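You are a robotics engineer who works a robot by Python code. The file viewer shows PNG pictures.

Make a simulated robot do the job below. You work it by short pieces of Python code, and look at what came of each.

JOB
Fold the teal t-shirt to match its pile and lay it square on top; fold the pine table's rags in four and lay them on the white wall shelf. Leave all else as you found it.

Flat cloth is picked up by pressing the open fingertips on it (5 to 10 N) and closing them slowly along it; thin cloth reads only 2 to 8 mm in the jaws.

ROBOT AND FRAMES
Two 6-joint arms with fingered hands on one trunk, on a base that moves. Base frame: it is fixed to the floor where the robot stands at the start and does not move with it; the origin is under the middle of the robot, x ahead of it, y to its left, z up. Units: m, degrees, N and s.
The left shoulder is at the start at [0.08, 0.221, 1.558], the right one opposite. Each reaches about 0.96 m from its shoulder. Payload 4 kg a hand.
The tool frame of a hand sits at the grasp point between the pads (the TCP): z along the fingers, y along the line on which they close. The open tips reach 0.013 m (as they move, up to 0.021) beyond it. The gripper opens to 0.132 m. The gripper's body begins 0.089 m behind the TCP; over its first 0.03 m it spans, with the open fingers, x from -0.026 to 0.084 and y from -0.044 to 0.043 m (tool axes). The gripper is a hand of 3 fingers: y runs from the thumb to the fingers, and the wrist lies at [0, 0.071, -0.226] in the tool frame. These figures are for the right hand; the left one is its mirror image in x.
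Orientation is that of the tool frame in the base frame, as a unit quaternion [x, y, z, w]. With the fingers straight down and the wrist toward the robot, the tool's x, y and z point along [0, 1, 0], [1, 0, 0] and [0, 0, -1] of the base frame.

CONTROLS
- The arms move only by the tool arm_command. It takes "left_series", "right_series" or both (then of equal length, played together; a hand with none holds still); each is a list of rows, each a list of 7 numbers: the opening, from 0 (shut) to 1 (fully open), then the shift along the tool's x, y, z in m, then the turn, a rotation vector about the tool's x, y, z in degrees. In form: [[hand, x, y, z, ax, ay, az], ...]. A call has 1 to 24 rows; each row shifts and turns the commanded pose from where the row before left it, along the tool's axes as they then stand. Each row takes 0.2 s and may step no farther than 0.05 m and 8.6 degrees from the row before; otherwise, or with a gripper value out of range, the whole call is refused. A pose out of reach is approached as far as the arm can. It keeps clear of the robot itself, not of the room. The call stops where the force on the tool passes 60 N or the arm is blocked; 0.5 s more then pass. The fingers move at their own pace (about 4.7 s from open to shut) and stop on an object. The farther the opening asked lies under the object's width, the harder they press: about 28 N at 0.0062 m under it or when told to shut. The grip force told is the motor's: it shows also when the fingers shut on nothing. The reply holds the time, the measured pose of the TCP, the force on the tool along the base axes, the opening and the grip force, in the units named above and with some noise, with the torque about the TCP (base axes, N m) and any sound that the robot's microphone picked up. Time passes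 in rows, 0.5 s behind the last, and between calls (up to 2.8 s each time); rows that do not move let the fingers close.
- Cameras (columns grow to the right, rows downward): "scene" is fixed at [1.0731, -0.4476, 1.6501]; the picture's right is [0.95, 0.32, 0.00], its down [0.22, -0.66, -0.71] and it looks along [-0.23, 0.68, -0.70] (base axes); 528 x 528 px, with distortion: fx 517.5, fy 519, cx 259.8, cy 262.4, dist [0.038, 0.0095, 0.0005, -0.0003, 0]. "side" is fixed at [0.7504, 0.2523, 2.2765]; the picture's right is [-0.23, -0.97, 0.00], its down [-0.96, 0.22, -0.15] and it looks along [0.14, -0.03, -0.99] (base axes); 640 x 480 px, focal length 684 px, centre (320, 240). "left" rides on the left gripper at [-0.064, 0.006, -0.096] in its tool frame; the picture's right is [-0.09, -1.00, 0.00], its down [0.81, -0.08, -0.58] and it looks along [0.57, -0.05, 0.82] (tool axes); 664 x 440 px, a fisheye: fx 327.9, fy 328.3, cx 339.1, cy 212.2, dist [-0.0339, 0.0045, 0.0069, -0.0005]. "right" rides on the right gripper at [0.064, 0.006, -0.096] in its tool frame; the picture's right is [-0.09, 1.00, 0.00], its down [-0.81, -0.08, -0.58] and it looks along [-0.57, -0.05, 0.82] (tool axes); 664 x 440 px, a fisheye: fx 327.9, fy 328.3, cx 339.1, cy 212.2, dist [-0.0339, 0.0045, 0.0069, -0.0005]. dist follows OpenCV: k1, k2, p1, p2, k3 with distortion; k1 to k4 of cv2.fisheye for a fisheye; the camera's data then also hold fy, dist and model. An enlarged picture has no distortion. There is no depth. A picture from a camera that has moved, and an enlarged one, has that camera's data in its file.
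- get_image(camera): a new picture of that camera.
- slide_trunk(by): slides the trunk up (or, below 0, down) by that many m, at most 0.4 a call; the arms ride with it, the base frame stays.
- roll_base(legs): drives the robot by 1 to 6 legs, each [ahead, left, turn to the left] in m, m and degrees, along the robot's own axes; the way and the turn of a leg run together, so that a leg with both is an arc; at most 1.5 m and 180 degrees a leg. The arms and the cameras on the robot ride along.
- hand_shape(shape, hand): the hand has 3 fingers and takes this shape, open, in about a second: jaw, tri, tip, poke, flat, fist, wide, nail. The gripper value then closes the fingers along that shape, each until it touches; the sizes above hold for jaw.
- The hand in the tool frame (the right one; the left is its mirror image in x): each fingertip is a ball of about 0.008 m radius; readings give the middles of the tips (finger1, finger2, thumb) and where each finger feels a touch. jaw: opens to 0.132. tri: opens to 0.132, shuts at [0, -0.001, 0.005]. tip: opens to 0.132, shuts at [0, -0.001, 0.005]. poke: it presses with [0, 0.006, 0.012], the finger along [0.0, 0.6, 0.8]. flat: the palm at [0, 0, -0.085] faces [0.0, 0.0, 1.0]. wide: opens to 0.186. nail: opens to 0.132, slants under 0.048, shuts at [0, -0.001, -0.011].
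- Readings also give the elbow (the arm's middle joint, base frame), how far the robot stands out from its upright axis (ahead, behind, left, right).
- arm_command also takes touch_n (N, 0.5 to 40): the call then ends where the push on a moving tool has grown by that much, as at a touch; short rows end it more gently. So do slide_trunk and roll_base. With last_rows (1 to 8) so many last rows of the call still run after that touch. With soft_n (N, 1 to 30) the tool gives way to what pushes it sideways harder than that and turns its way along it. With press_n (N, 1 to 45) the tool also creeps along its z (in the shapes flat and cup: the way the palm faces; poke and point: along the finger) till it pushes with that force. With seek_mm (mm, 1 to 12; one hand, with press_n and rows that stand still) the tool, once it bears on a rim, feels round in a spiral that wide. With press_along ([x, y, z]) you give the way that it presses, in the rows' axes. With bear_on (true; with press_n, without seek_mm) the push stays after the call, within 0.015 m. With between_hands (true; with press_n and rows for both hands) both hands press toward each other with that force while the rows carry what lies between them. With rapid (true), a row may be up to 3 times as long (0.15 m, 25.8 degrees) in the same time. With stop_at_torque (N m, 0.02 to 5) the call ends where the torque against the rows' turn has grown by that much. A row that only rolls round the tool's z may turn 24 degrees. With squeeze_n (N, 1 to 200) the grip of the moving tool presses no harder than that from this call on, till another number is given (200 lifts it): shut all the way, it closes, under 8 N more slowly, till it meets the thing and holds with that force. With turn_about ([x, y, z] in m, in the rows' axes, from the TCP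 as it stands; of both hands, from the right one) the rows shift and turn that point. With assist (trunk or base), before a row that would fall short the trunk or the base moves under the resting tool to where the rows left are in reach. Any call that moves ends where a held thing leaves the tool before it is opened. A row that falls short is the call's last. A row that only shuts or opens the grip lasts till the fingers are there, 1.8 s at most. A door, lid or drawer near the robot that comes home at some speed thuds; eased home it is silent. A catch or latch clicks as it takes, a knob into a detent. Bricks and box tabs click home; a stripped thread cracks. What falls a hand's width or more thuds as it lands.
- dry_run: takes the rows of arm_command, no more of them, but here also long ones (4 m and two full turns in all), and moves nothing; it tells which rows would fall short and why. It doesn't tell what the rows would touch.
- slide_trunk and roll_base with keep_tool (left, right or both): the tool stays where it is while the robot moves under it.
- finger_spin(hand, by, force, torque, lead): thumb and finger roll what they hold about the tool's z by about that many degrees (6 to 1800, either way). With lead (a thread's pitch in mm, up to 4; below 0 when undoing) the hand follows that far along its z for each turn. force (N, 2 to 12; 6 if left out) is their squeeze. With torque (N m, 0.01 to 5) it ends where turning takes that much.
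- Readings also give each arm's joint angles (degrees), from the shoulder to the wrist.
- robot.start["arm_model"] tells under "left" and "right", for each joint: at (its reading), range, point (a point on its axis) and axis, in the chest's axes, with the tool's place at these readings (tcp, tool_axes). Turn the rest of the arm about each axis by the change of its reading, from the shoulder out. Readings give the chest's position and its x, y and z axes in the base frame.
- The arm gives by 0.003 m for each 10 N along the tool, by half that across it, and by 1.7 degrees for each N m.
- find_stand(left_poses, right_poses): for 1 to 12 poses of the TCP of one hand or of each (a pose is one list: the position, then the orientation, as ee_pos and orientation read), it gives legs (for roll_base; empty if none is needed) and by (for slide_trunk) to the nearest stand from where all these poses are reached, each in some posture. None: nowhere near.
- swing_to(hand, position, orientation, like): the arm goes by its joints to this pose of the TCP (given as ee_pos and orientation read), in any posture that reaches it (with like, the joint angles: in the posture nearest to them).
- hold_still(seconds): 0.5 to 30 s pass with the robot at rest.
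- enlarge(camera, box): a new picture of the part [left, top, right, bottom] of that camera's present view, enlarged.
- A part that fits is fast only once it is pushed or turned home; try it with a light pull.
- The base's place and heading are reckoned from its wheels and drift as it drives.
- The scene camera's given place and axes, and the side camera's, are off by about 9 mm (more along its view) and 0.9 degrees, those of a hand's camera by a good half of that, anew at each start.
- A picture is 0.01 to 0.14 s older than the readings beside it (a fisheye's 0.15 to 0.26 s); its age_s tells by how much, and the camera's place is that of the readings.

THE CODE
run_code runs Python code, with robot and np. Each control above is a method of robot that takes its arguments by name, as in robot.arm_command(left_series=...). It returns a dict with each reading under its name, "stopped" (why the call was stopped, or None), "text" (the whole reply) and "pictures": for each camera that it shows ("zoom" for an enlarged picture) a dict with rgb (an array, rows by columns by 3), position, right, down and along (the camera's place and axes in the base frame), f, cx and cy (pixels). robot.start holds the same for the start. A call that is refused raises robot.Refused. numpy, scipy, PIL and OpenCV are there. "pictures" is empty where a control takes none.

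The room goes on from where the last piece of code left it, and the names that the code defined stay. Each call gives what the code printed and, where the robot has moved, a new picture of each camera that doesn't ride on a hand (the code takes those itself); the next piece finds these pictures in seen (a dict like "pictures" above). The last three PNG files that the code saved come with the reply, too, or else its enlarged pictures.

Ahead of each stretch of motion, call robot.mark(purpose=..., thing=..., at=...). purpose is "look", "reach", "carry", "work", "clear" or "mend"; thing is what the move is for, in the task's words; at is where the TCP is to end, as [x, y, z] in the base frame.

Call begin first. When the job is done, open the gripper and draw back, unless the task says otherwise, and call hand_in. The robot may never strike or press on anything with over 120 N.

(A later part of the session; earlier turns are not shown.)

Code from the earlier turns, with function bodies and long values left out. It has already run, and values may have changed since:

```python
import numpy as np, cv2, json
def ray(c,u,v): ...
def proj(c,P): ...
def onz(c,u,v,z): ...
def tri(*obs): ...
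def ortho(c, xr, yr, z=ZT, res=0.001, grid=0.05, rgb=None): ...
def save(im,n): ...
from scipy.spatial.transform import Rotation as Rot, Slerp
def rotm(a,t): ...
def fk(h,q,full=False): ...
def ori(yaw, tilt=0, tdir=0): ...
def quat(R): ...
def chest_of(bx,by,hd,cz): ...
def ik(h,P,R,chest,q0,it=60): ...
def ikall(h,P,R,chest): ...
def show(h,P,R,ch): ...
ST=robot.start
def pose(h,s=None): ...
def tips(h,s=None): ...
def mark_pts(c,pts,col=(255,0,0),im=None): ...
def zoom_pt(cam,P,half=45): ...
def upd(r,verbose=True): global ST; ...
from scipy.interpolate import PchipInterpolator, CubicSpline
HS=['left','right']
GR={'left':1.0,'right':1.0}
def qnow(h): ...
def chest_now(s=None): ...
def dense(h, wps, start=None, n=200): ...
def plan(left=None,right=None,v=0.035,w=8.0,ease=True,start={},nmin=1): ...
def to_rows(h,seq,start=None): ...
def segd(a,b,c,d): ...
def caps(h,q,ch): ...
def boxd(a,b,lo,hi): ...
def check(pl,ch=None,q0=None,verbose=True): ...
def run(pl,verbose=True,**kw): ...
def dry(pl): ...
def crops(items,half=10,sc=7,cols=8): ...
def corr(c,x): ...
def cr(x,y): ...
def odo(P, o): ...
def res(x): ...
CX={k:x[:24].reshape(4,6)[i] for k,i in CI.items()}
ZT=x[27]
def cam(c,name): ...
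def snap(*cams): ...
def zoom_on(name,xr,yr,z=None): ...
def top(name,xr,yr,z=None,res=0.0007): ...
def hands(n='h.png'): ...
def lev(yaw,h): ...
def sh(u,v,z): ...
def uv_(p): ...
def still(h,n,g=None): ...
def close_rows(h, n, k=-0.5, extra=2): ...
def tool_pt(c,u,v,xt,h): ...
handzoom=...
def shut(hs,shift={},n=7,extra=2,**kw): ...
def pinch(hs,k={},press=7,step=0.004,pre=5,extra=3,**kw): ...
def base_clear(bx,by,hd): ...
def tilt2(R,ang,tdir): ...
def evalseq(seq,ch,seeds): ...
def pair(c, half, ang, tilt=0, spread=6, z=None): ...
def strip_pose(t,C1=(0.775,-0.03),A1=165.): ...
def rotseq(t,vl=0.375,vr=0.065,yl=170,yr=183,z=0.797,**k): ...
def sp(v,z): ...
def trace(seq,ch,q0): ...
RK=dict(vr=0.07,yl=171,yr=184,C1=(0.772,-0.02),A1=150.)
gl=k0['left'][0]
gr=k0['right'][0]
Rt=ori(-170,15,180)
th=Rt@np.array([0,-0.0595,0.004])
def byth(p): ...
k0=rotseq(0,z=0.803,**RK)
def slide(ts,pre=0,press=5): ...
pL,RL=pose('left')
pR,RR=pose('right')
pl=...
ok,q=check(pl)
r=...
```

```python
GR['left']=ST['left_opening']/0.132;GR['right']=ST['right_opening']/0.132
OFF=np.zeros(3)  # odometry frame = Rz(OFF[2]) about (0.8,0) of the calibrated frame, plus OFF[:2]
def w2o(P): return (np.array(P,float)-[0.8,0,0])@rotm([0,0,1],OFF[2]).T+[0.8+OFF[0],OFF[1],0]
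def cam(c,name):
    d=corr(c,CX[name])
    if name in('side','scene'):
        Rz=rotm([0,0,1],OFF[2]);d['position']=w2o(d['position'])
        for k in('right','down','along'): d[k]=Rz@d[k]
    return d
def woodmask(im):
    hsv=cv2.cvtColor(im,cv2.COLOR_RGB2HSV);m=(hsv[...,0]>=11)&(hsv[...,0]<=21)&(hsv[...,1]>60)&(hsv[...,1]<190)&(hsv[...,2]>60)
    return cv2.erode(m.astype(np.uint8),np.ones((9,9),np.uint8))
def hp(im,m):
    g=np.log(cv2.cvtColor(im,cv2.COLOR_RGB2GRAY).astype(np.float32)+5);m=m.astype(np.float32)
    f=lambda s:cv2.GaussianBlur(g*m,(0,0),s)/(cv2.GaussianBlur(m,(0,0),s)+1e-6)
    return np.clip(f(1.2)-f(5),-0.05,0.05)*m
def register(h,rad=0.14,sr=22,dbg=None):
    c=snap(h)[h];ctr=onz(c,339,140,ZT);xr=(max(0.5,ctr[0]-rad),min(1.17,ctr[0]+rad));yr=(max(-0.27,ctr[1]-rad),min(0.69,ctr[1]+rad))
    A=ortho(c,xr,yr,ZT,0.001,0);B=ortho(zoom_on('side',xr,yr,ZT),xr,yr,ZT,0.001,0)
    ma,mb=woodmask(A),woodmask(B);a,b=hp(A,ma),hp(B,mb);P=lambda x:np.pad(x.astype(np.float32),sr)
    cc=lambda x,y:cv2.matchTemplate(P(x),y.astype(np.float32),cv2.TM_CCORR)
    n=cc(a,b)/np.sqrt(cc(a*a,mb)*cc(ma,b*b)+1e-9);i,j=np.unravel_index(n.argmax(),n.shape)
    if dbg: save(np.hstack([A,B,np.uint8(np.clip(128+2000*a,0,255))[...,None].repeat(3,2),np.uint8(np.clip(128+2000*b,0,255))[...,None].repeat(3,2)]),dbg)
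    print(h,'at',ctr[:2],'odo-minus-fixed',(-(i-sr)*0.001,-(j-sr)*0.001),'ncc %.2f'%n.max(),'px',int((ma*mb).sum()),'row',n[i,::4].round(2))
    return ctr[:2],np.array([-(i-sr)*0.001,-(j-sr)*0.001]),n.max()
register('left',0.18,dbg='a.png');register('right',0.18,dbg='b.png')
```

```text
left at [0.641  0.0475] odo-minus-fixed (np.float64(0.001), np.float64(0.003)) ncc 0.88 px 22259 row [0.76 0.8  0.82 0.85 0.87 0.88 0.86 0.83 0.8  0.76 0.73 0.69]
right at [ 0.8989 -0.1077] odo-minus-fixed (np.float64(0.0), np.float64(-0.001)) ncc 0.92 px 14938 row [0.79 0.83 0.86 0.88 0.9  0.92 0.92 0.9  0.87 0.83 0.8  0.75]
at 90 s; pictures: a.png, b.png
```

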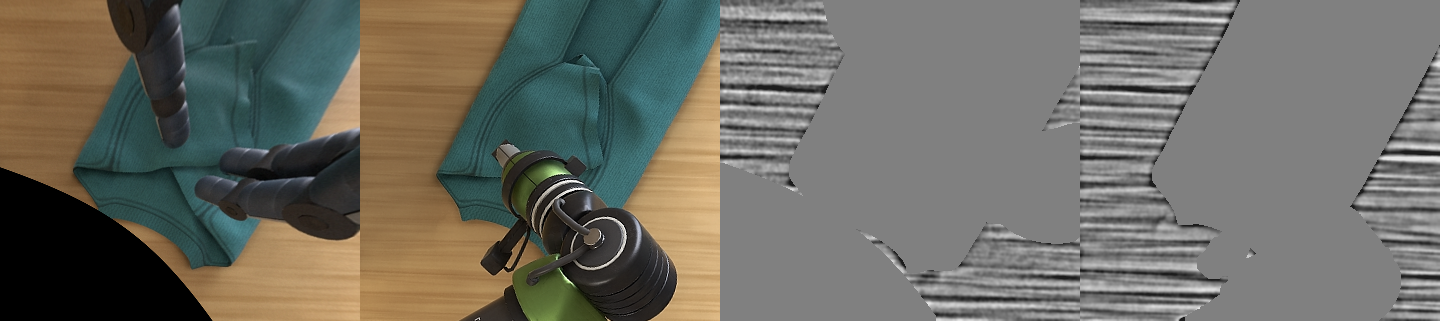

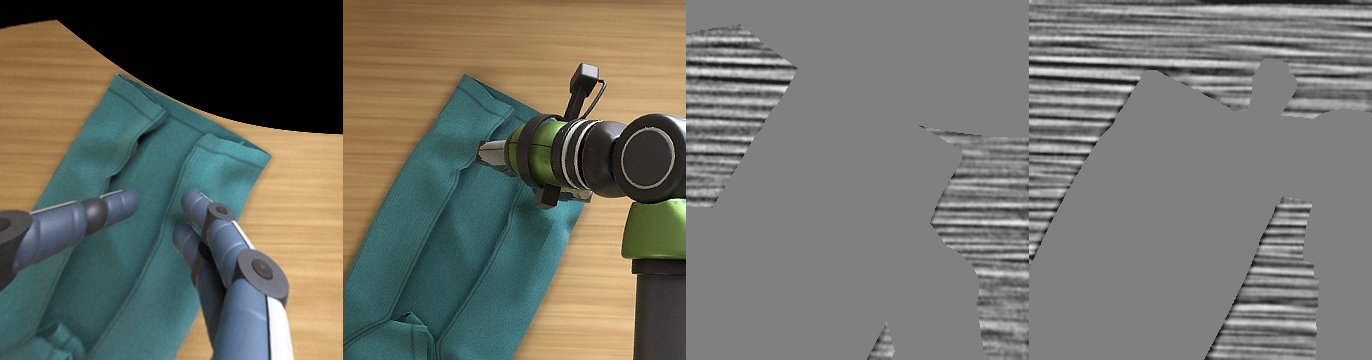

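```python
H=np.array([0.965,-0.1215]);a=152.5;d=np.array([np.cos(np.radians(a)),np.sin(np.radians(a))])
seq=[pair(sp(0.02,0.795),0.066,a),pair(sp(0.09,0.93),0.066,a,8),pair(sp(0.23,0.99),0.066,a,18),pair(sp(0.36,0.93),0.066,a,28),pair(sp(0.42,0.82),0.066,a,38),pair(sp(0.22,0.795),0.064,a),pair(sp(0.28,1.04),0.064,a,10)]
st=(0.255,0.248,-27.5);print(base_clear(*st))
trace(seq,chest_of(*st,1.39),{'left':[0,30,50,-20,-50,-150],'right':[0,30,50,-20,-50,-150]})
def leg_to(x,y,hd):
    x0,y0,h0=ST['robot x, y, heading'];th=np.radians(hd-h0)
    v=rotm([0,0,1],-np.radians(h0)-th/2)[:2,:2]@np.array([x-x0,y-y0])/np.sinc(th/2/np.pi)
    return [float(v[0]),float(v[1]),float(hd-h0)]
def roll(x,y,hd,**kw):
    r=upd(robot.roll_base(legs=[leg_to(x,y,hd)],**kw));print(r['robot x, y, heading'],[l for l in r['text'].split('\n') if 'short' in l or 'bump' in l]);return r
print(leg_to(*st))
```

```text
0.1961783230401862
 l [ 0.978 -0.054  0.795] [ -12   49   22   -5  -31 -163] e0.024 r [ 0.917 -0.171  0.795] [ -12   49   22   -5  -31 -163] e0.024 (0.045, 'wrist', 'wrist') (0.072, 'wrist', 'shelf')
 l [ 0.916 -0.021  0.93 ] [ -14   27   80   -7  -60 -163] e0.000 r [ 0.855 -0.138  0.93 ] [ -14   27   80   -7  -60 -163] e0.000 (0.037, 'wrist', 'wrist') (0.078, 'cam', 'shelf')
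 l [0.791 0.043 0.99 ] [ -20    5  119  -14  -67 -160] e0.000 r [ 0.731 -0.074  0.99 ] [ -20    5  119  -14  -67 -160] e0.000 (0.038, 'wrist', 'wrist') (0.151, 'fore', 'pile')
 l [0.676 0.103 0.93 ] [ -34  -22  129  -37  -49 -136] e0.000 r [ 0.615 -0.014  0.93 ] [ -34  -22  129  -37  -49 -136] e0.000 (0.047, 'wrist', 'wrist') (0.179, 'cam', 'pile')
 l [0.623 0.131 0.82 ] [-51 -31 111 -83 -46 -83] e0.000 r [0.562 0.014 0.82 ] [-51 -31 111 -83 -46 -83] e0.000 (0.072, 'palm', 'palm') (0.054, 'cam', 'pile')
 l [0.799 0.037 0.795] [ -17   10   84   -8  -55 -158] e0.000 r [ 0.74  -0.077  0.795] [ -17   10   84   -8  -55 -158] e0.000 (0.034, 'wrist', 'wrist') (0.087, 'palm', 'table')
 l [0.746 0.065 1.04 ] [ -22    9  128  -12  -88 -161] e0.000 r [ 0.687 -0.049  1.04 ] [ -22    9  128  -12  -88 -161] e0.000 (0.033, 'wrist', 'wrist') (0.154, 'fore', 'pile')
[-0.08682231759813755, 0.12684505846582209, -11.9]
at 90 s; pictures: none, as the robot has not moved
```

```python
st=(0.30,0.225,-27.5);print(base_clear(*st))
trace(seq,chest_of(*st,1.39),{'left':[0,30,50,-20,-50,-150],'right':[0,30,50,-20,-50,-150]})
robot.mark(purpose='reach',thing='teal t-shirt',at=[0.978,-0.054,0.82])
r=roll(*st)
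g=[register(h,0.18) for h in HS]
save(top('side',(0.5,1.05),(-0.3,0.22),res=0.0007),'b.png')
```

```text
0.15216136535469196
 l [ 0.978 -0.054  0.795] [ -13   39   40   -6  -39 -162] e0.000 r [ 0.917 -0.171  0.795] [ -13   39   40   -6  -39 -162] e0.000 (0.037, 'wrist', 'wrist') (0.076, 'palm', 'sill')
 l [ 0.916 -0.021  0.93 ] [ -15   20   92   -8  -64 -162] e0.000 r [ 0.855 -0.138  0.93 ] [ -15   20   92   -8  -64 -163] e0.000 (0.037, 'wrist', 'wrist') (0.078, 'cam', 'shelf')
 l [0.791 0.043 0.99 ] [ -24   -1  127  -16  -69 -158] e0.000 r [ 0.731 -0.074  0.99 ] [ -23   -1  127  -16  -69 -158] e0.000 (0.038, 'wrist', 'wrist') (0.143, 'fore', 'pile')
 l [0.676 0.103 0.93 ] [ -43  -29  134  -46  -52 -126] e0.000 r [ 0.615 -0.014  0.93 ] [ -43  -29  134  -46  -52 -126] e0.000 (0.054, 'wrist', 'wrist') (0.179, 'cam', 'pile')
 l [0.623 0.131 0.82 ] [-67 -35 113 -83 -61 -78] e0.000 r [0.562 0.014 0.82 ] [-67 -35 113 -83 -61 -78] e0.000 (0.072, 'palm', 'palm') (0.054, 'cam', 'pile')
 l [0.799 0.037 0.795] [ -19    3   94   -9  -57 -156] e0.000 r [ 0.74  -0.077  0.795] [ -19    3   94   -9  -57 -156] e0.000 (0.035, 'wrist', 'wrist') (0.087, 'palm', 'table')
 l [0.746 0.065 1.04 ] [ -25    3  136  -15  -90 -159] e0.000 r [ 0.687 -0.049  1.04 ] [ -25    3  136  -15  -90 -160] e0.000 (0.034, 'wrist', 'wrist') (0.145, 'fore', 'pile')
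t 91.8 stopped None
  left [0.6362 0.1067 0.8379] F [0.1, -0.1, -0.3] open 0.0198 ff 0.0 q [-42.1, -10.3, 0.0, 115.5, -38.5, -108.1, -86.0]
  right [ 0.8583 -0.0981  0.8407] F [-0.6, 0.3, 0.2] open 0.0201 ff 0.1 q [-13.6, 32.8, 0.0, 59.1, 38.1, -83.6, 101.1]
[0.3035, 0.2213, -28.1] []
left at [0.6341 0.0987] odo-minus-fixed (np.float64(0.0), np.float64(-0.002)) ncc 0.88 px 25386 row [0.62 0.68 0.72 0.76 0.8  0.85 0.88 0.85 0.84 0.83 0.81 0.79]
right at [ 0.8543 -0.107 ] odo-minus-fixed (np.float64(-0.001), np.float64(-0.003)) ncc 0.90 px 14324 row [0.71 0.75 0.78 0.82 0.85 0.88 0.9  0.89 0.87 0.84 0.81 0.77]
at 92 s; pictures: scene, side, b.png
```

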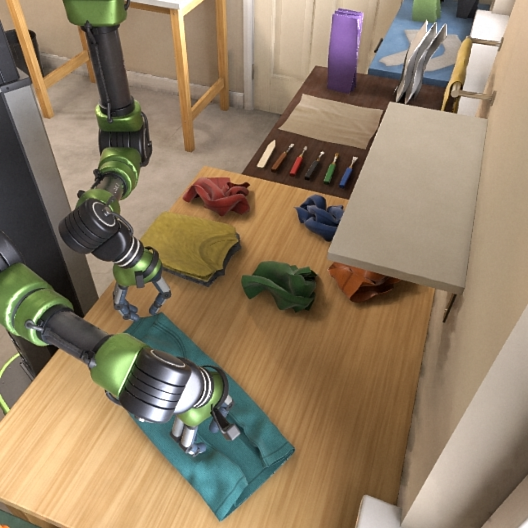

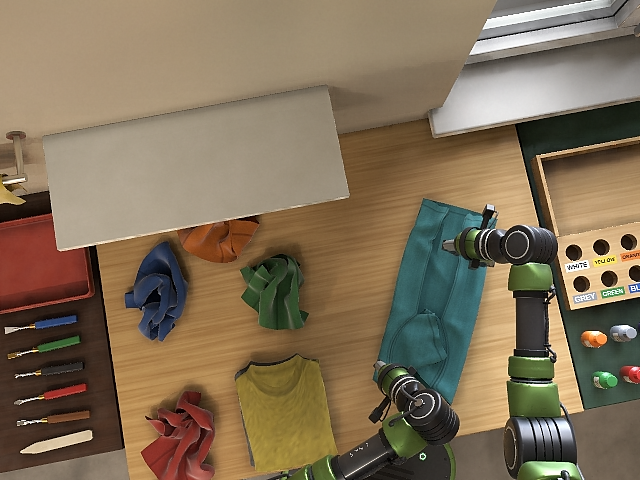

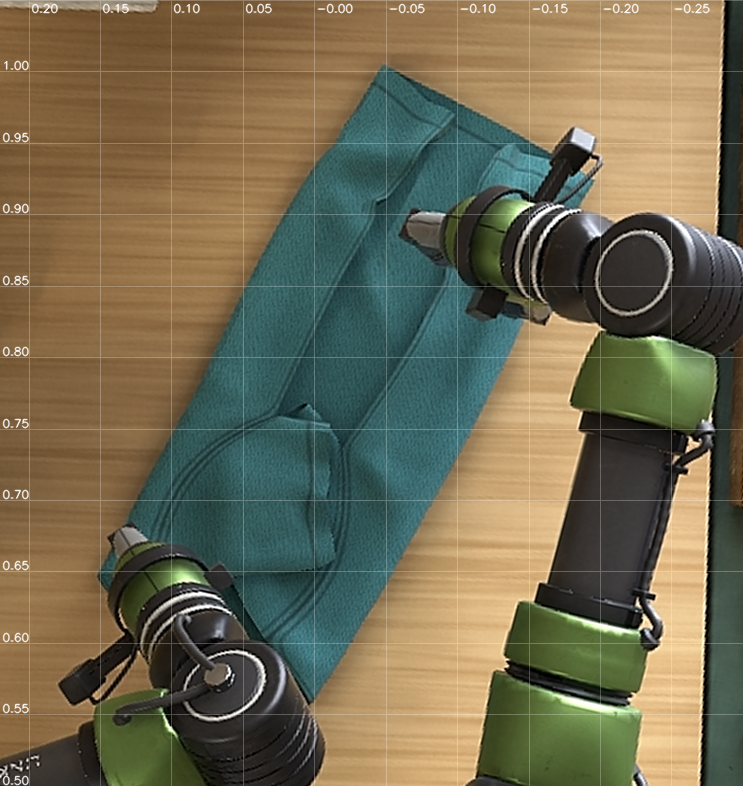

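```python
OFF[:]=[-0.001,-0.003,0]
H=np.array([0.964,-0.1245])
def jdense(h,qs,g=None,n=200):
    cp,cR=chest_now();q0=qnow(h);k=np.arange(len(qs)+1);s=np.linspace(0,k[-1],n*k[-1]+1)
    Q=PchipInterpolator(k,np.array([q0]+list(qs)))(s) if len(qs)>1 else q0+np.outer(s,np.array(qs[0])-q0)
    F=[fk(h,q) for q in Q];P=np.array([cp+cR@f[0] for f in F]);R=Rot.from_matrix(np.array([cR@f[1] for f in F]))
    p0,R0=pose(h);w=(1-s/s[-1])[:,None];P=P+w*(p0-P[0]);R=Rot.from_rotvec(w*(Rot.from_matrix(R0)*R[0].inv()).as_rotvec())*R
    return P,R,np.full(len(s),GR[h] if g is None else g/0.132)
_dense=dense
def dense(h,wps,start=None,n=200):
    return wps if isinstance(wps,tuple) else _dense(h,wps,start,n)
def levp(kp,a): return {h:(p,tilt2(R,1.2,a)) for h,(p,R) in kp.items()}
pre=levp(pair(sp(0.026,0.835),0.063,a),a);ch=chest_now()
qR,e=ik('right',*pre['right'],ch,[-13,39,40,-6,-39,-162]);print(qR,e)
qm=(qnow('right')+qR)/2+[8,0,6,0,0,0]
DR=jdense('right',[qm,qR],0.022)
DL=_dense('left',[([0.80,0.075,0.875],ori(190),0.022),(pre['left'][0],pre['left'][1],0.022)])
pl=plan(left=DL,right=DR,w=8.4);print(np.array([x[0] for x in pl['right']])[::3]);ok,q=check(pl);dry(pl)
```

```text
[ -13.7223   36.8142   50.7547   -5.0112  -48.6781 -162.5516] 0.00018243400584461522
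[[ 0.8645 -0.1073  0.8417]
 [ 0.9058 -0.1651  0.8569]
 [ 0.945  -0.211   0.8853]
 [ 0.9753 -0.2347  0.9178]
 [ 0.9957 -0.2377  0.9462]
 [ 1.0064 -0.2248  0.9652]
 [ 1.0069 -0.2032  0.9699]
 [ 0.9975 -0.1803  0.9566]
 [ 0.98   -0.162   0.9299]
 [ 0.9571 -0.1528  0.8965]
 [ 0.9346 -0.1541  0.8658]
 [ 0.9164 -0.1635  0.8416]]
rows 36 bad [] 0 margin {'left': (8, 4, 0), 'right': (9, 5, 35)} dq {'left': 5, 'right': 9} arms (np.float64(0.031), 'wrist', 'wrist', 35) env (np.float64(0.079), 'L', 'wrist', 'shelf', 33) qend {'left': [-12, 36, 53, -5, -49, -163], 'right': [-14, 37, 51, -5, -49, -163]}
every row is in reach
left fingertips at the last pose, as now bent (base frame): [[0.849, 0.053, 0.864], [0.848, 0.029, 0.865], [0.885, 0.038, 0.865]]
right fingertips at the last pose, as now bent (base frame): [[0.981, -0.145, 0.943], [0.997, -0.156, 0.957], [0.989, -0.178, 0.926]]
at 92 s; pictures: scene, side
```

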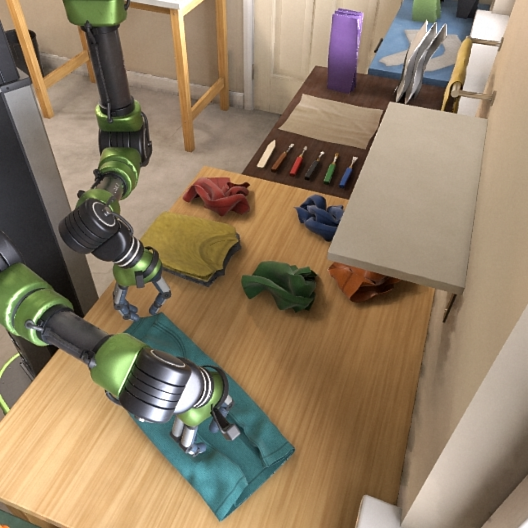

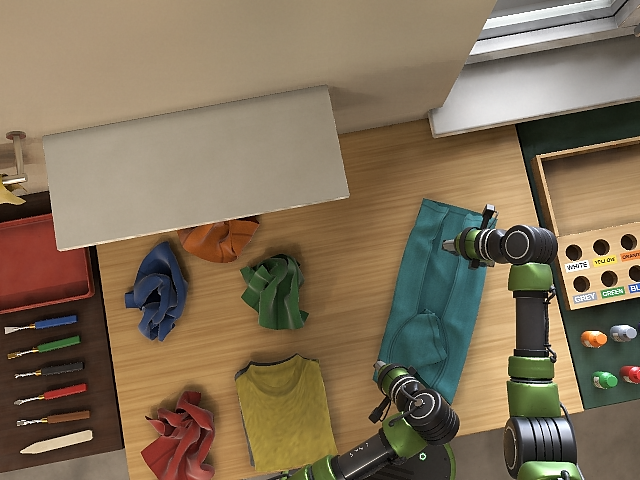

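```python
r=run(pl);p=hands()
xr=(0.86,1.06);yr=(-0.24,0.0)
save(np.hstack([ortho(p[h],xr,yr,ZT+0.006,0.0004,0.02) for h in HS]),'a.png')
for h in HS: print(h,tips(h))
```

```text
Traceback (most recent call last):
  File "code45", line 2, in <module>
    r=run(pl);p=hands()
  File "code11", line 78, in run
    r=robot.arm_command(**{h+'_series':rows[h][a:b] for h in rows},**kw)
Refused: row 3 steps farther than a row can; nothing moved
at 92 s; pictures: scene, side
```

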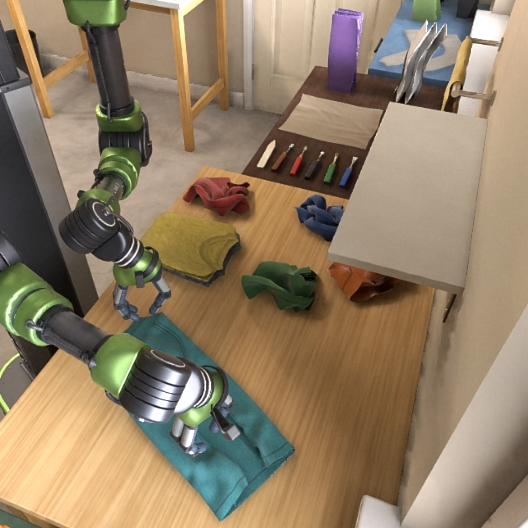

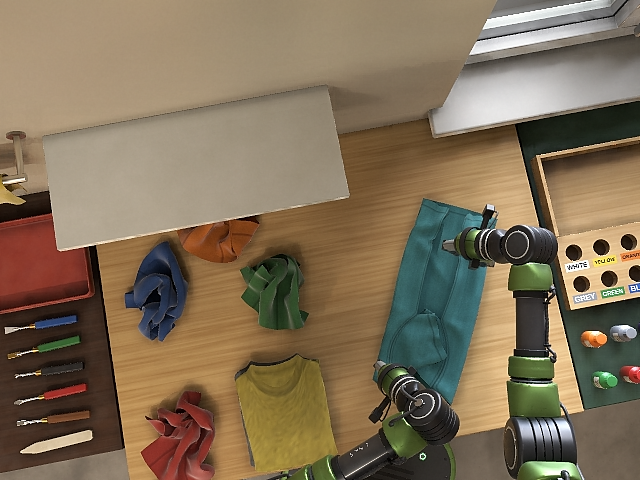

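```python
pl=plan(left=DL,right=DR,w=7.9)
print(max(np.linalg.norm(x[4:]) for h in pl for x in to_rows(h,pl[h])),len(pl['left']))
r=run(pl);p=hands()
xr=(0.86,1.06);yr=(-0.24,0.0)
save(np.hstack([ortho(p[h],xr,yr,ZT+0.006,0.0004,0.02) for h in HS]),'a.png')
for h in HS: print(h,tips(h))
```

```text
8.273179863371347 39
  >> ["left joints allow a turn about the tool's z of: [40.0, -50.0]", "right joints allow a turn about the tool's z of: [160.0, -90.0]"]
t 101.6 stopped None
  left [ 0.9701 -0.0566  0.8358] F [0.4, 1.0, -0.2] open 0.022 ff 0.0 q [-12.5, 34.6, 0.0, 55.2, -4.5, -50.5, -163.2]
  right [ 0.9105 -0.1679  0.8355] F [0.6, 0.2, 0.1] open 0.0217 ff 0.0 q [-13.9, 35.0, 0.0, 54.3, -5.3, -49.9, -162.4]
  >> ["left joints allow a turn about the tool's z of: [0.0, -60.0]", "right joints allow a turn about the tool's z of: [60.0, 0.0]"]
left [[ 0.9587 -0.0375  0.8304]
 [ 0.9473 -0.0584  0.8333]
 [ 0.987  -0.0665  0.8314]]
right [[ 0.8884 -0.1696  0.8284]
 [ 0.8995 -0.1481  0.8324]
 [ 0.9281 -0.1765  0.831 ]]
at 102 s; pictures: scene, side, h.png, a.png
```

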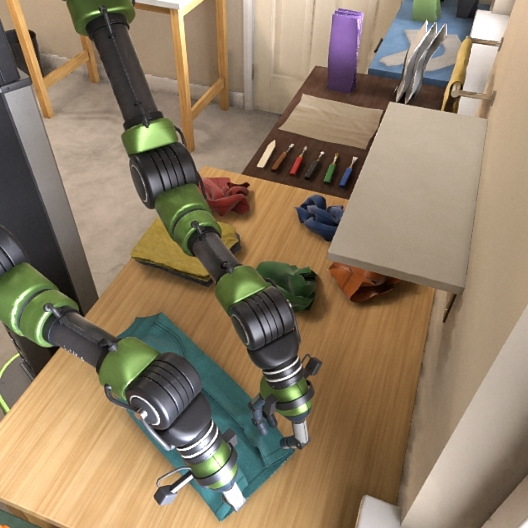

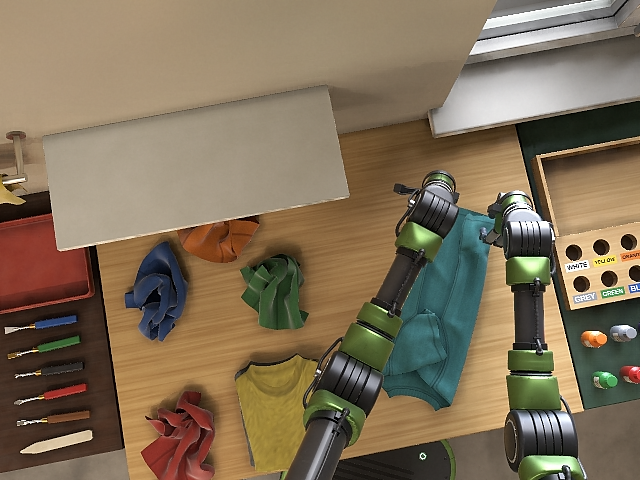

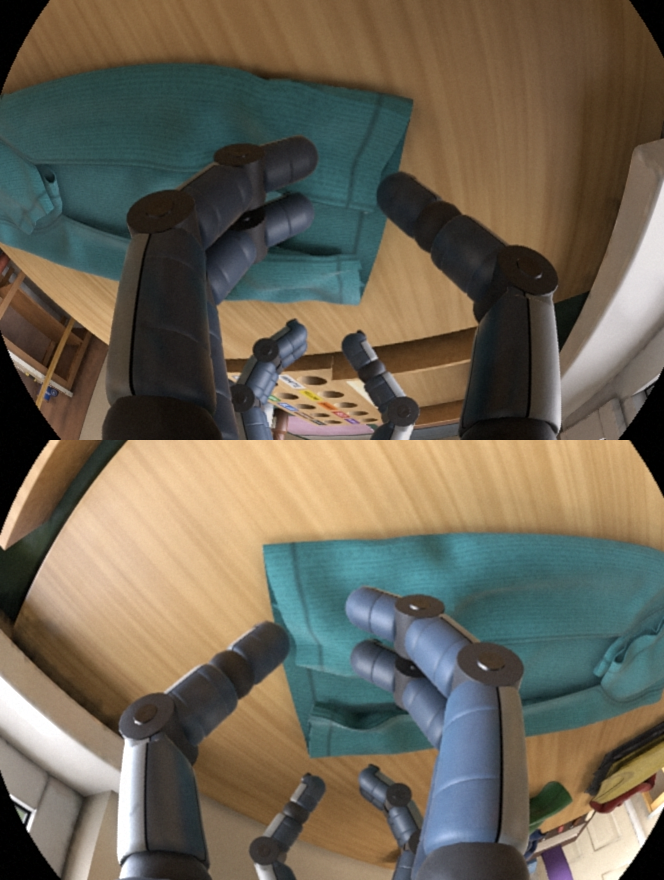

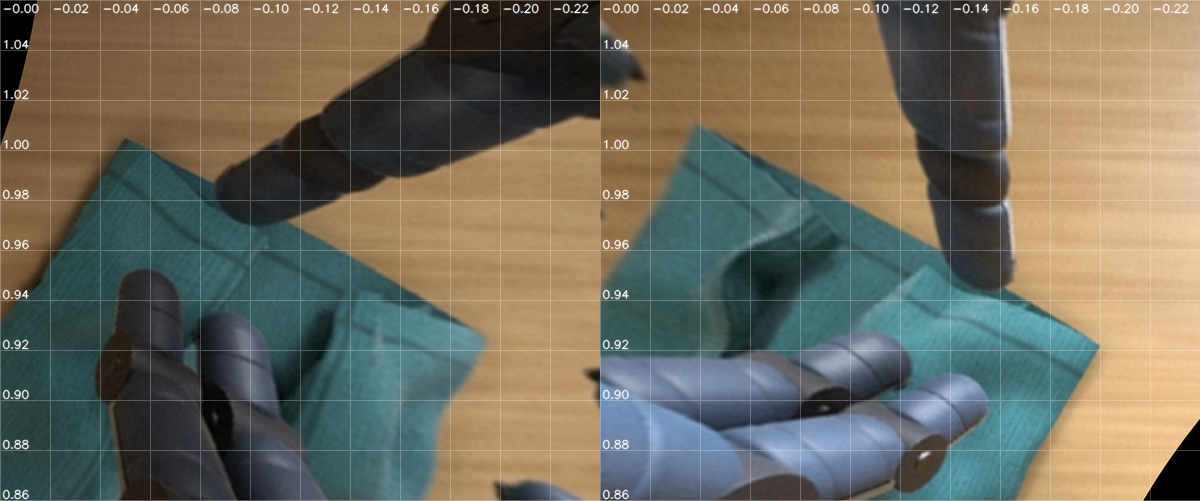

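```python
g=levp(pair(sp(0.024,0.806),0.063,a),a)
robot.mark(purpose='reach',thing='teal t-shirt',at=g['left'][0].tolist())
r=run(plan(left=[g['left']],right=[g['right']],v=0.015),verbose=False)
robot.mark(purpose='work',thing='teal t-shirt',at=g['left'][0].tolist())
r=pinch(HS,pre=6)
hz=handzoom()
save(top('side',(0.5,1.05),(-0.3,0.22),res=0.0007),'b.png');save(top('scene',(0.5,1.05),(-0.3,0.22),res=0.0007),'a.png')
```

```text
>> ["left joints allow a turn about the tool's z of: [0.0, -50.0]", "right joints allow a turn about the tool's z of: [40.0, 0.0]"]
t 107.1 stopped None
  left [ 0.9706 -0.0589  0.7951] F [-0.9, 1.8, 7.1] open 0.0087 ff 27.9 q [-12.8, 37.4, 0.0, 43.1, -6.1, -41.3, -161.5]
  right [ 0.9147 -0.1672  0.7932] F [-2.1, 0.1, 5.7] open 0.0087 ff 27.8 q [-13.9, 39.7, 0.0, 38.8, -6.1, -39.9, -161.0]
left [[-0.0114, 0.0067, 0.0019], [0.012, 0.0059, 0.0021], [-0.0003, -0.0059, 0.0005]]
right [[0.0121, 0.0054, 0.002], [-0.0127, 0.0063, 0.0015], [0.0, -0.0066, 0.0011]]
at 107 s; pictures: scene, side, h.png, b.png, a.png
```

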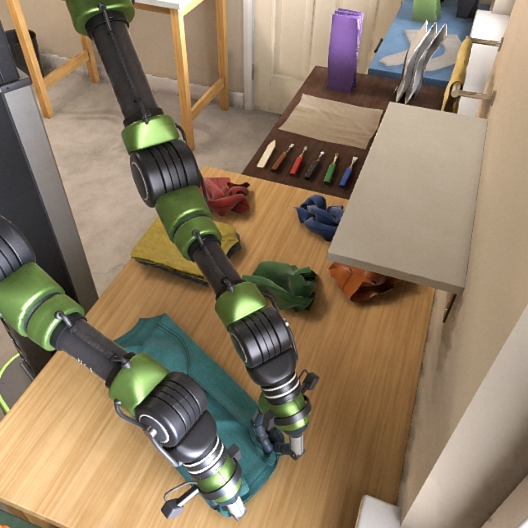

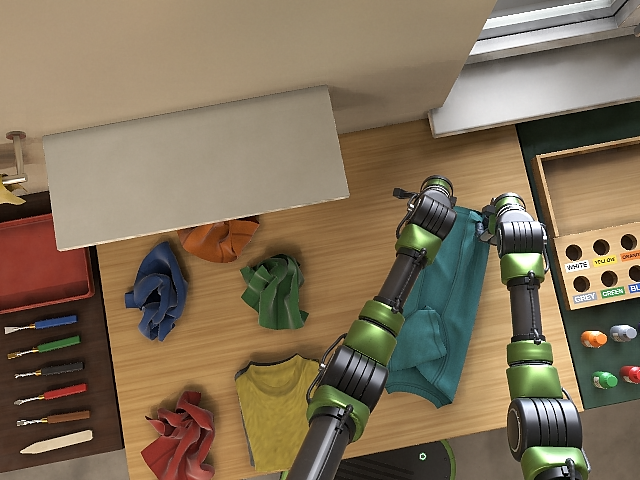

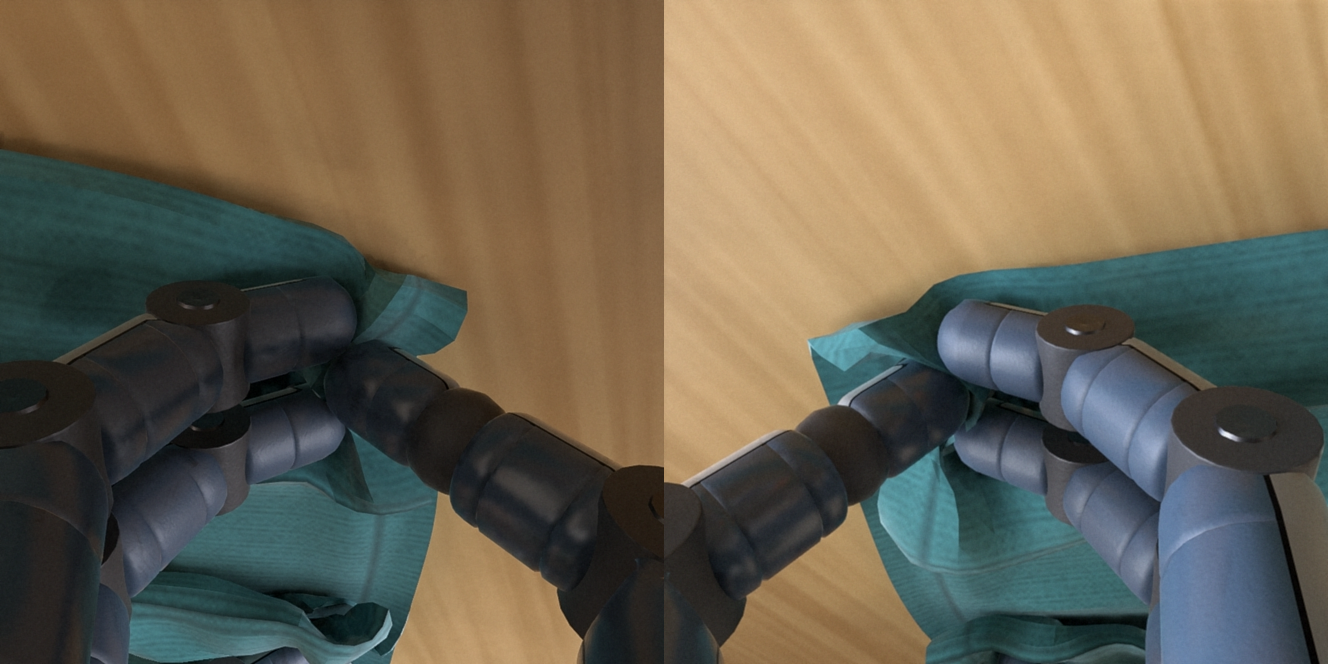

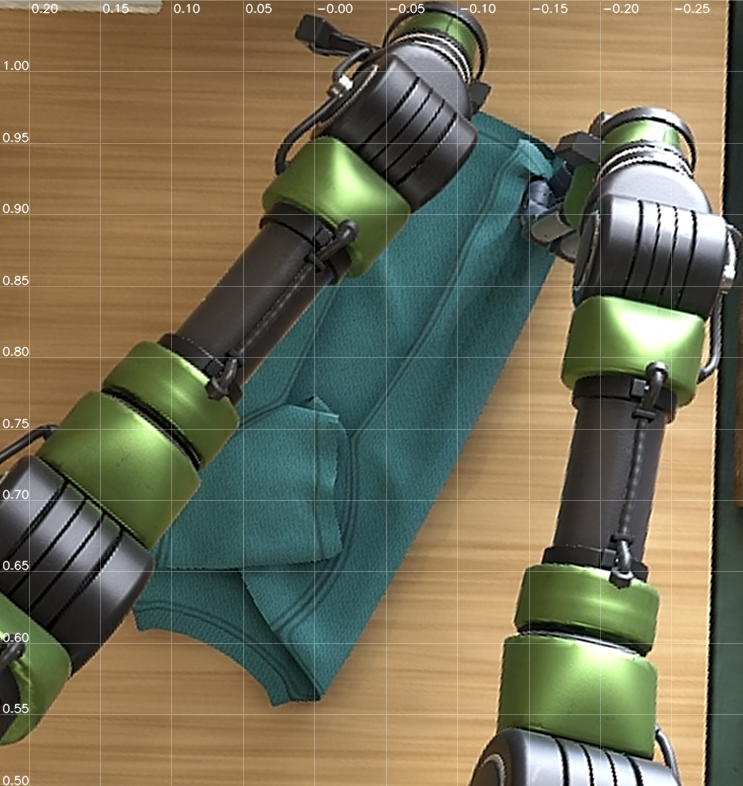

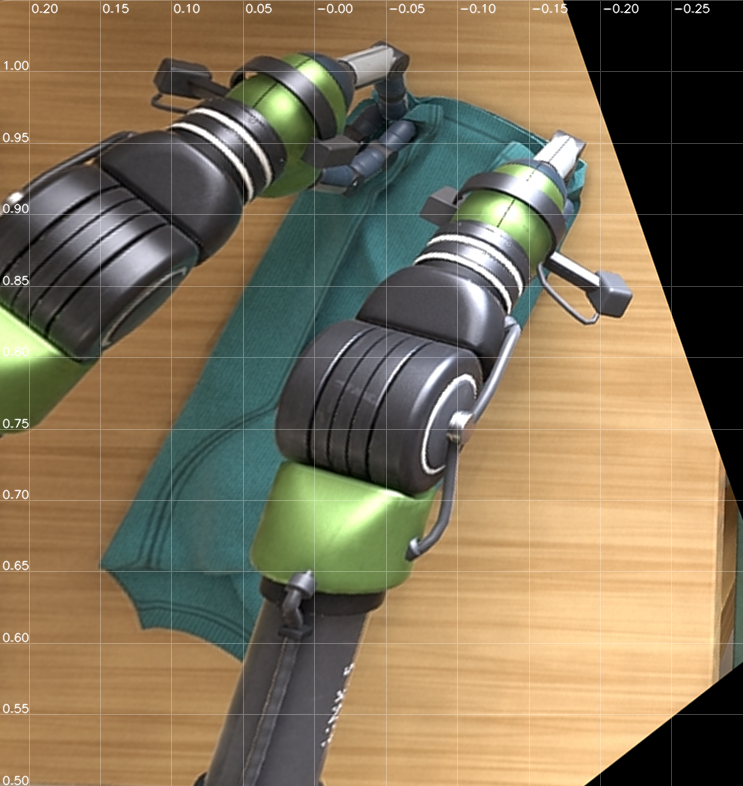

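```python
def wp2(kps,g=None): return {h:[kp[h]+(g,) for kp in kps] for h in HS}
kps=[pair(sp(0.06,0.865),0.063,a,4),pair(sp(0.13,0.935),0.063,a,10),pair(sp(0.225,0.972),0.063,a,18)]
pl=plan(**wp2(kps),v=0.028);ok,q=check(pl)
if ok:
    robot.mark(purpose='work',thing='teal t-shirt',at=kps[-1]['left'][0].tolist())
    r=run(pl);hands()
    save(zoom_pt('scene',sp(0.22,0.87),110)['rgb'],'a.png')
```

```text
rows 12 bad [] 0 margin {'left': (10, 5, 0), 'right': (10, 5, 1)} dq {'left': 10, 'right': 11} arms (np.float64(0.027), 'wrist', 'wrist', 0) env (np.float64(0.082), 'L', 'wrist', 'shelf', 1) qend {'left': [-23, -2, 124, -17, -66, -157], 'right': [-24, -1, 123, -17, -66, -156]}
t 110.3 stopped None
  left [0.7936 0.0358 0.9691] F [1.2, 0.4, -0.9] open 0.008 ff 28.0 q [-23.0, -2.7, 0.0, 124.5, -16.9, -65.9, -156.2]
  right [ 0.7341 -0.0762  0.9679] F [0.7, -0.2, -0.1] open 0.0087 ff 27.7 q [-24.5, -2.4, 0.0, 123.8, -17.5, -65.3, -156.0]
  >> ["left joints allow a turn about the tool's z of: [10.0, -80.0]", "right joints allow a turn about the tool's z of: [80.0, -10.0]"]
at 110 s; pictures: scene, side, h.png, a.png
```

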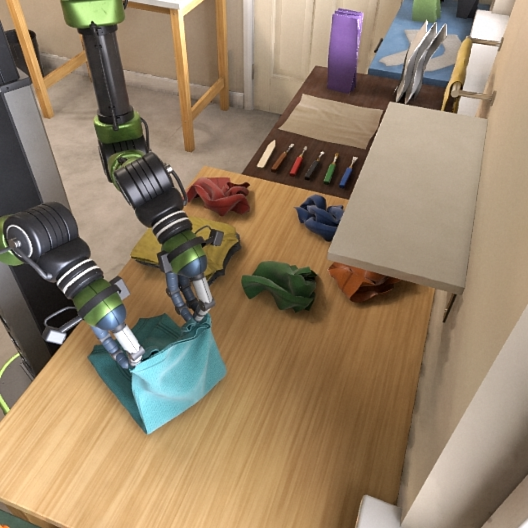

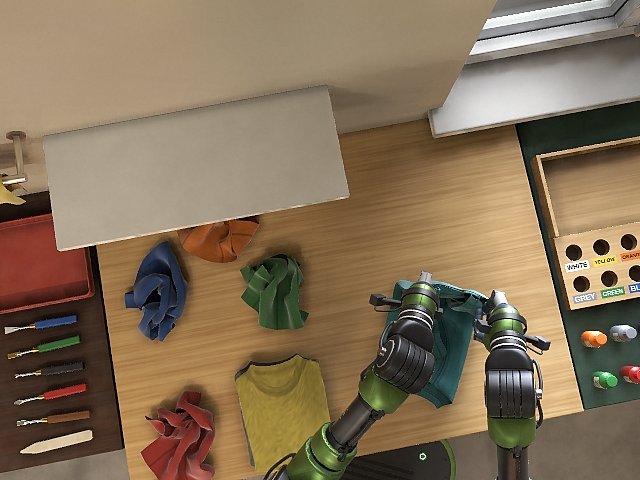

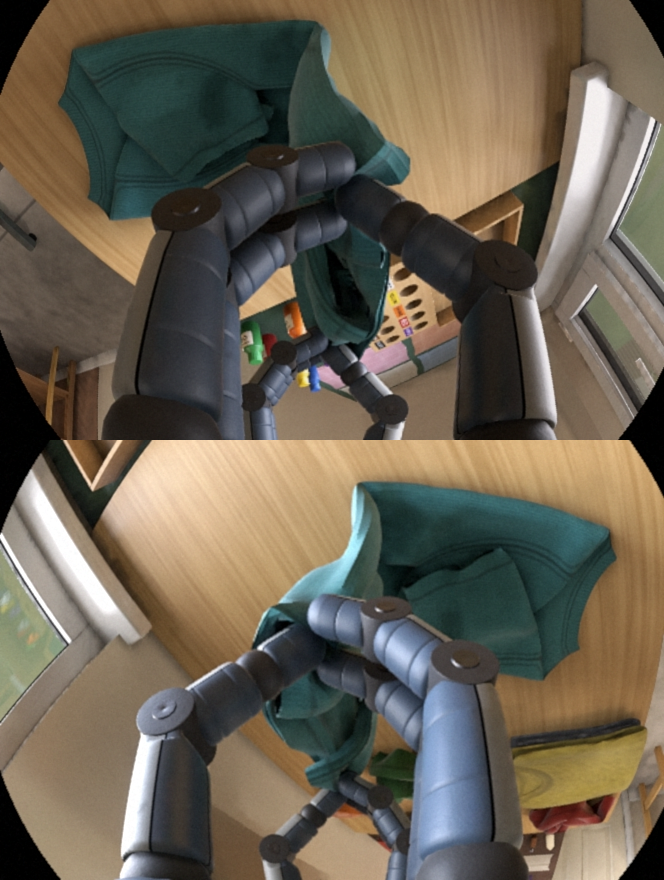

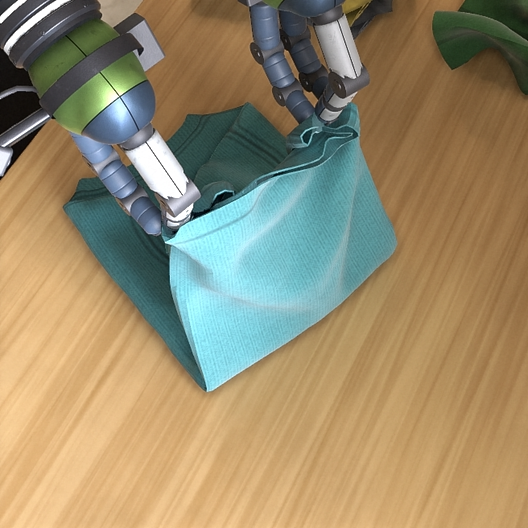

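```python
kps=[pair(sp(0.32,0.94),0.064,a,26),pair(sp(0.385,0.875),0.065,a,34),pair(sp(0.405,0.822),0.065,a,42)]
pl=plan(**wp2(kps),v=0.024);ok,q=check(pl)
if ok:
    robot.mark(purpose='work',thing='teal t-shirt',at=kps[-1]['left'][0].tolist())
    r=run(pl);hands()
    save(zoom_pt('scene',sp(0.32,0.80),85)['rgb'],'a.png');save(top('side',(0.5,0.9),(-0.2,0.22),res=0.0005),'b.png')
```

```text
rows 13 bad [] 0 margin {'left': (15, 2, 4), 'right': (16, 2, 3)} dq {'left': 11, 'right': 11} arms (np.float64(0.034), 'wrist', 'wrist', 0) env (np.float64(0.055), 'L', 'cam', 'pile', 12) qend {'left': [-65, -34, 110, -89, -59, -74], 'right': [-65, -34, 110, -89, -59, -75]}
t 114.4 stopped None
  left [0.6348 0.1203 0.8211] F [1.0, 0.7, -0.4] open 0.008 ff 27.9 q [-65.1, -34.4, 0.0, 110.5, -88.9, -59.9, -73.7]
  right [0.5746 0.0051 0.8217] F [1.0, -0.7, -0.7] open 0.0084 ff 27.8 q [-65.5, -33.7, 0.0, 110.3, -88.6, -59.5, -74.5]
  >> ["left joints allow a turn about the tool's z of: [50.0, -300.0]", "right joints allow a turn about the tool's z of: [290.0, -50.0]"]
at 114 s; pictures: scene, side, h.png, a.png, b.png
```

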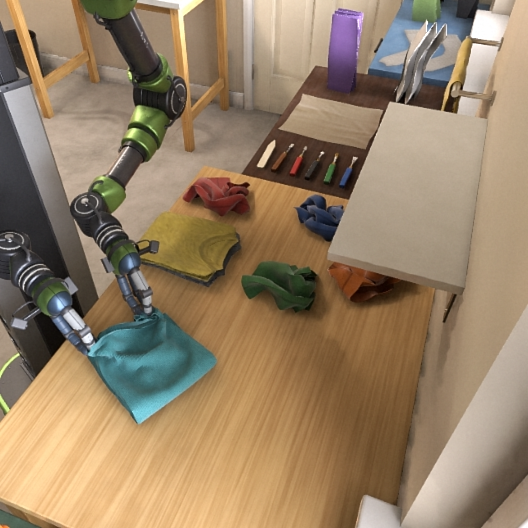

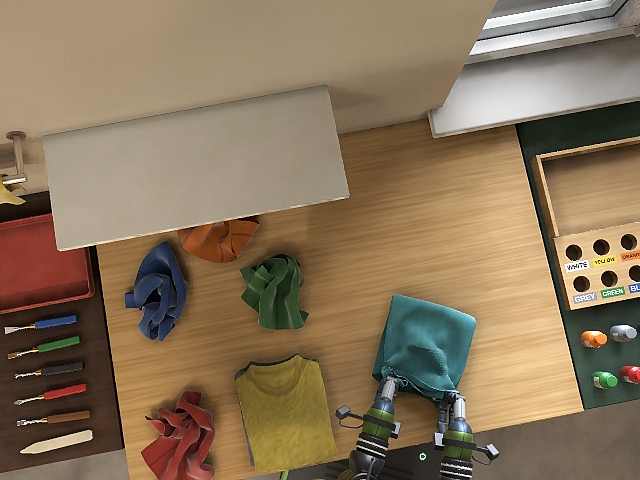

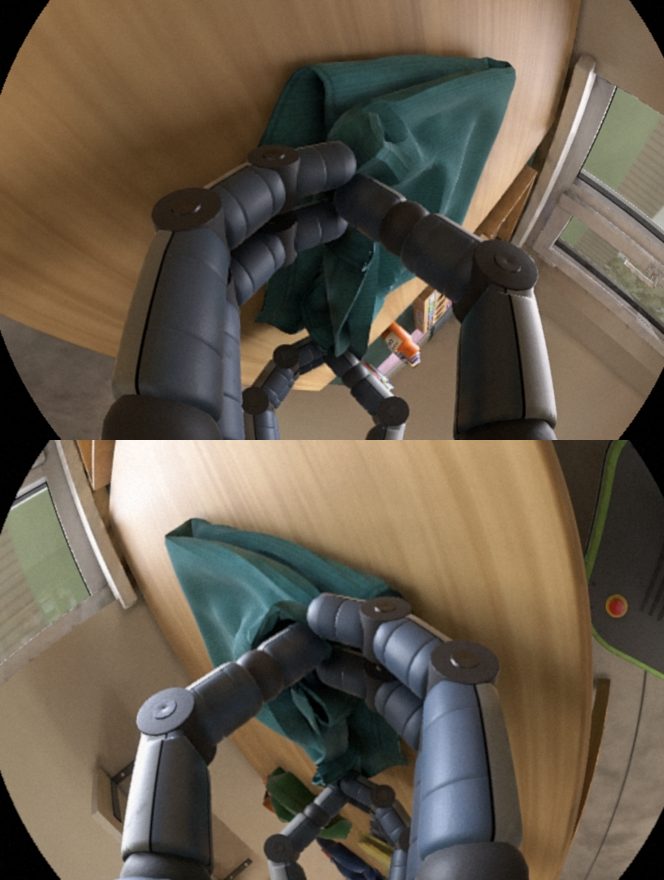

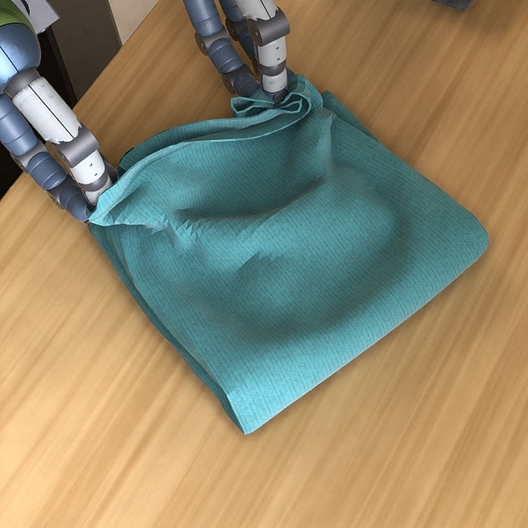

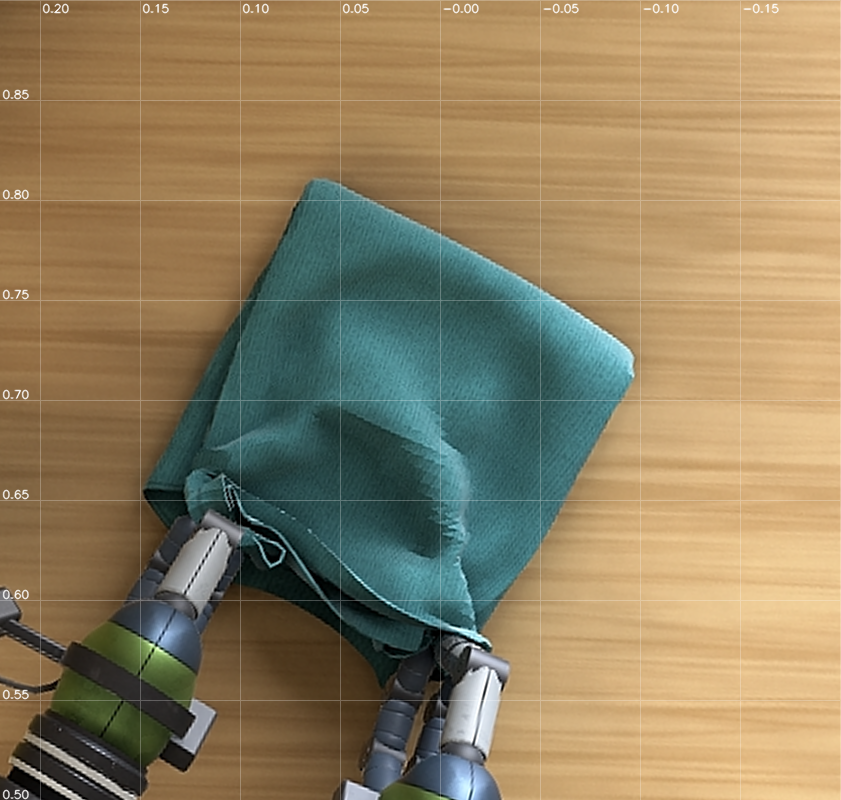

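```python
eL=np.array([np.cos(np.radians(a-90)),np.sin(np.radians(a-90)),0])
kp=pair(sp(0.407,0.816)+0.005*eL,0.069,a,42)
p1=plan(**wp2([kp]),v=0.005,ease=False)
kps=[pair(sp(0.398,0.826)+0.005*eL,0.066,a,28),pair(sp(0.384,0.83)+0.004*eL,0.062,a,6)]
p2=plan(**wp2(kps,0.04),v=0.02,w=5,ease=False,start={h:p1[h][-1][:2] for h in HS})
pl={h:p1[h]+p2[h] for h in HS};ok,q=check(pl)
if ok:
    robot.mark(purpose='clear',thing='teal t-shirt',at=kps[-1]['left'][0].tolist())
    r=run(pl);hz=handzoom(box=[150,30,530,330])
    save(zoom_pt('scene',sp(0.36,0.80),70)['rgb'],'a.png')
```

```text
rows 11 bad [] 0 margin {'left': (25, 2, 8), 'right': (26, 2, 8)} dq {'left': 10, 'right': 9} arms (np.float64(0.038), 'wrist', 'wrist', 10) env (np.float64(0.046), 'L', 'cam', 'pile', 2) qend {'left': [-33, -23, 122, -23, -58, -139], 'right': [-36, -22, 121, -24, -59, -137]}
t 117.1 stopped None
  left [0.6542 0.1111 0.8304] F [-0.6, 0.6, -0.3] open 0.0391 ff 0.0 q [-34.2, -23.7, 0.0, 122.4, -24.1, -58.0, -138.2]
  right [0.597  0.0017 0.8302] F [0.3, 0.1, 0.0] open 0.0403 ff 0.1 q [-36.6, -22.1, 0.0, 121.3, -24.5, -59.0, -137.1]
  >> ["left joints allow a turn about the tool's z of: [20.0, -80.0]", "right joints allow a turn about the tool's z of: [80.0, -20.0]"]
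at 117 s; pictures: scene, side, h.png, a.png
```

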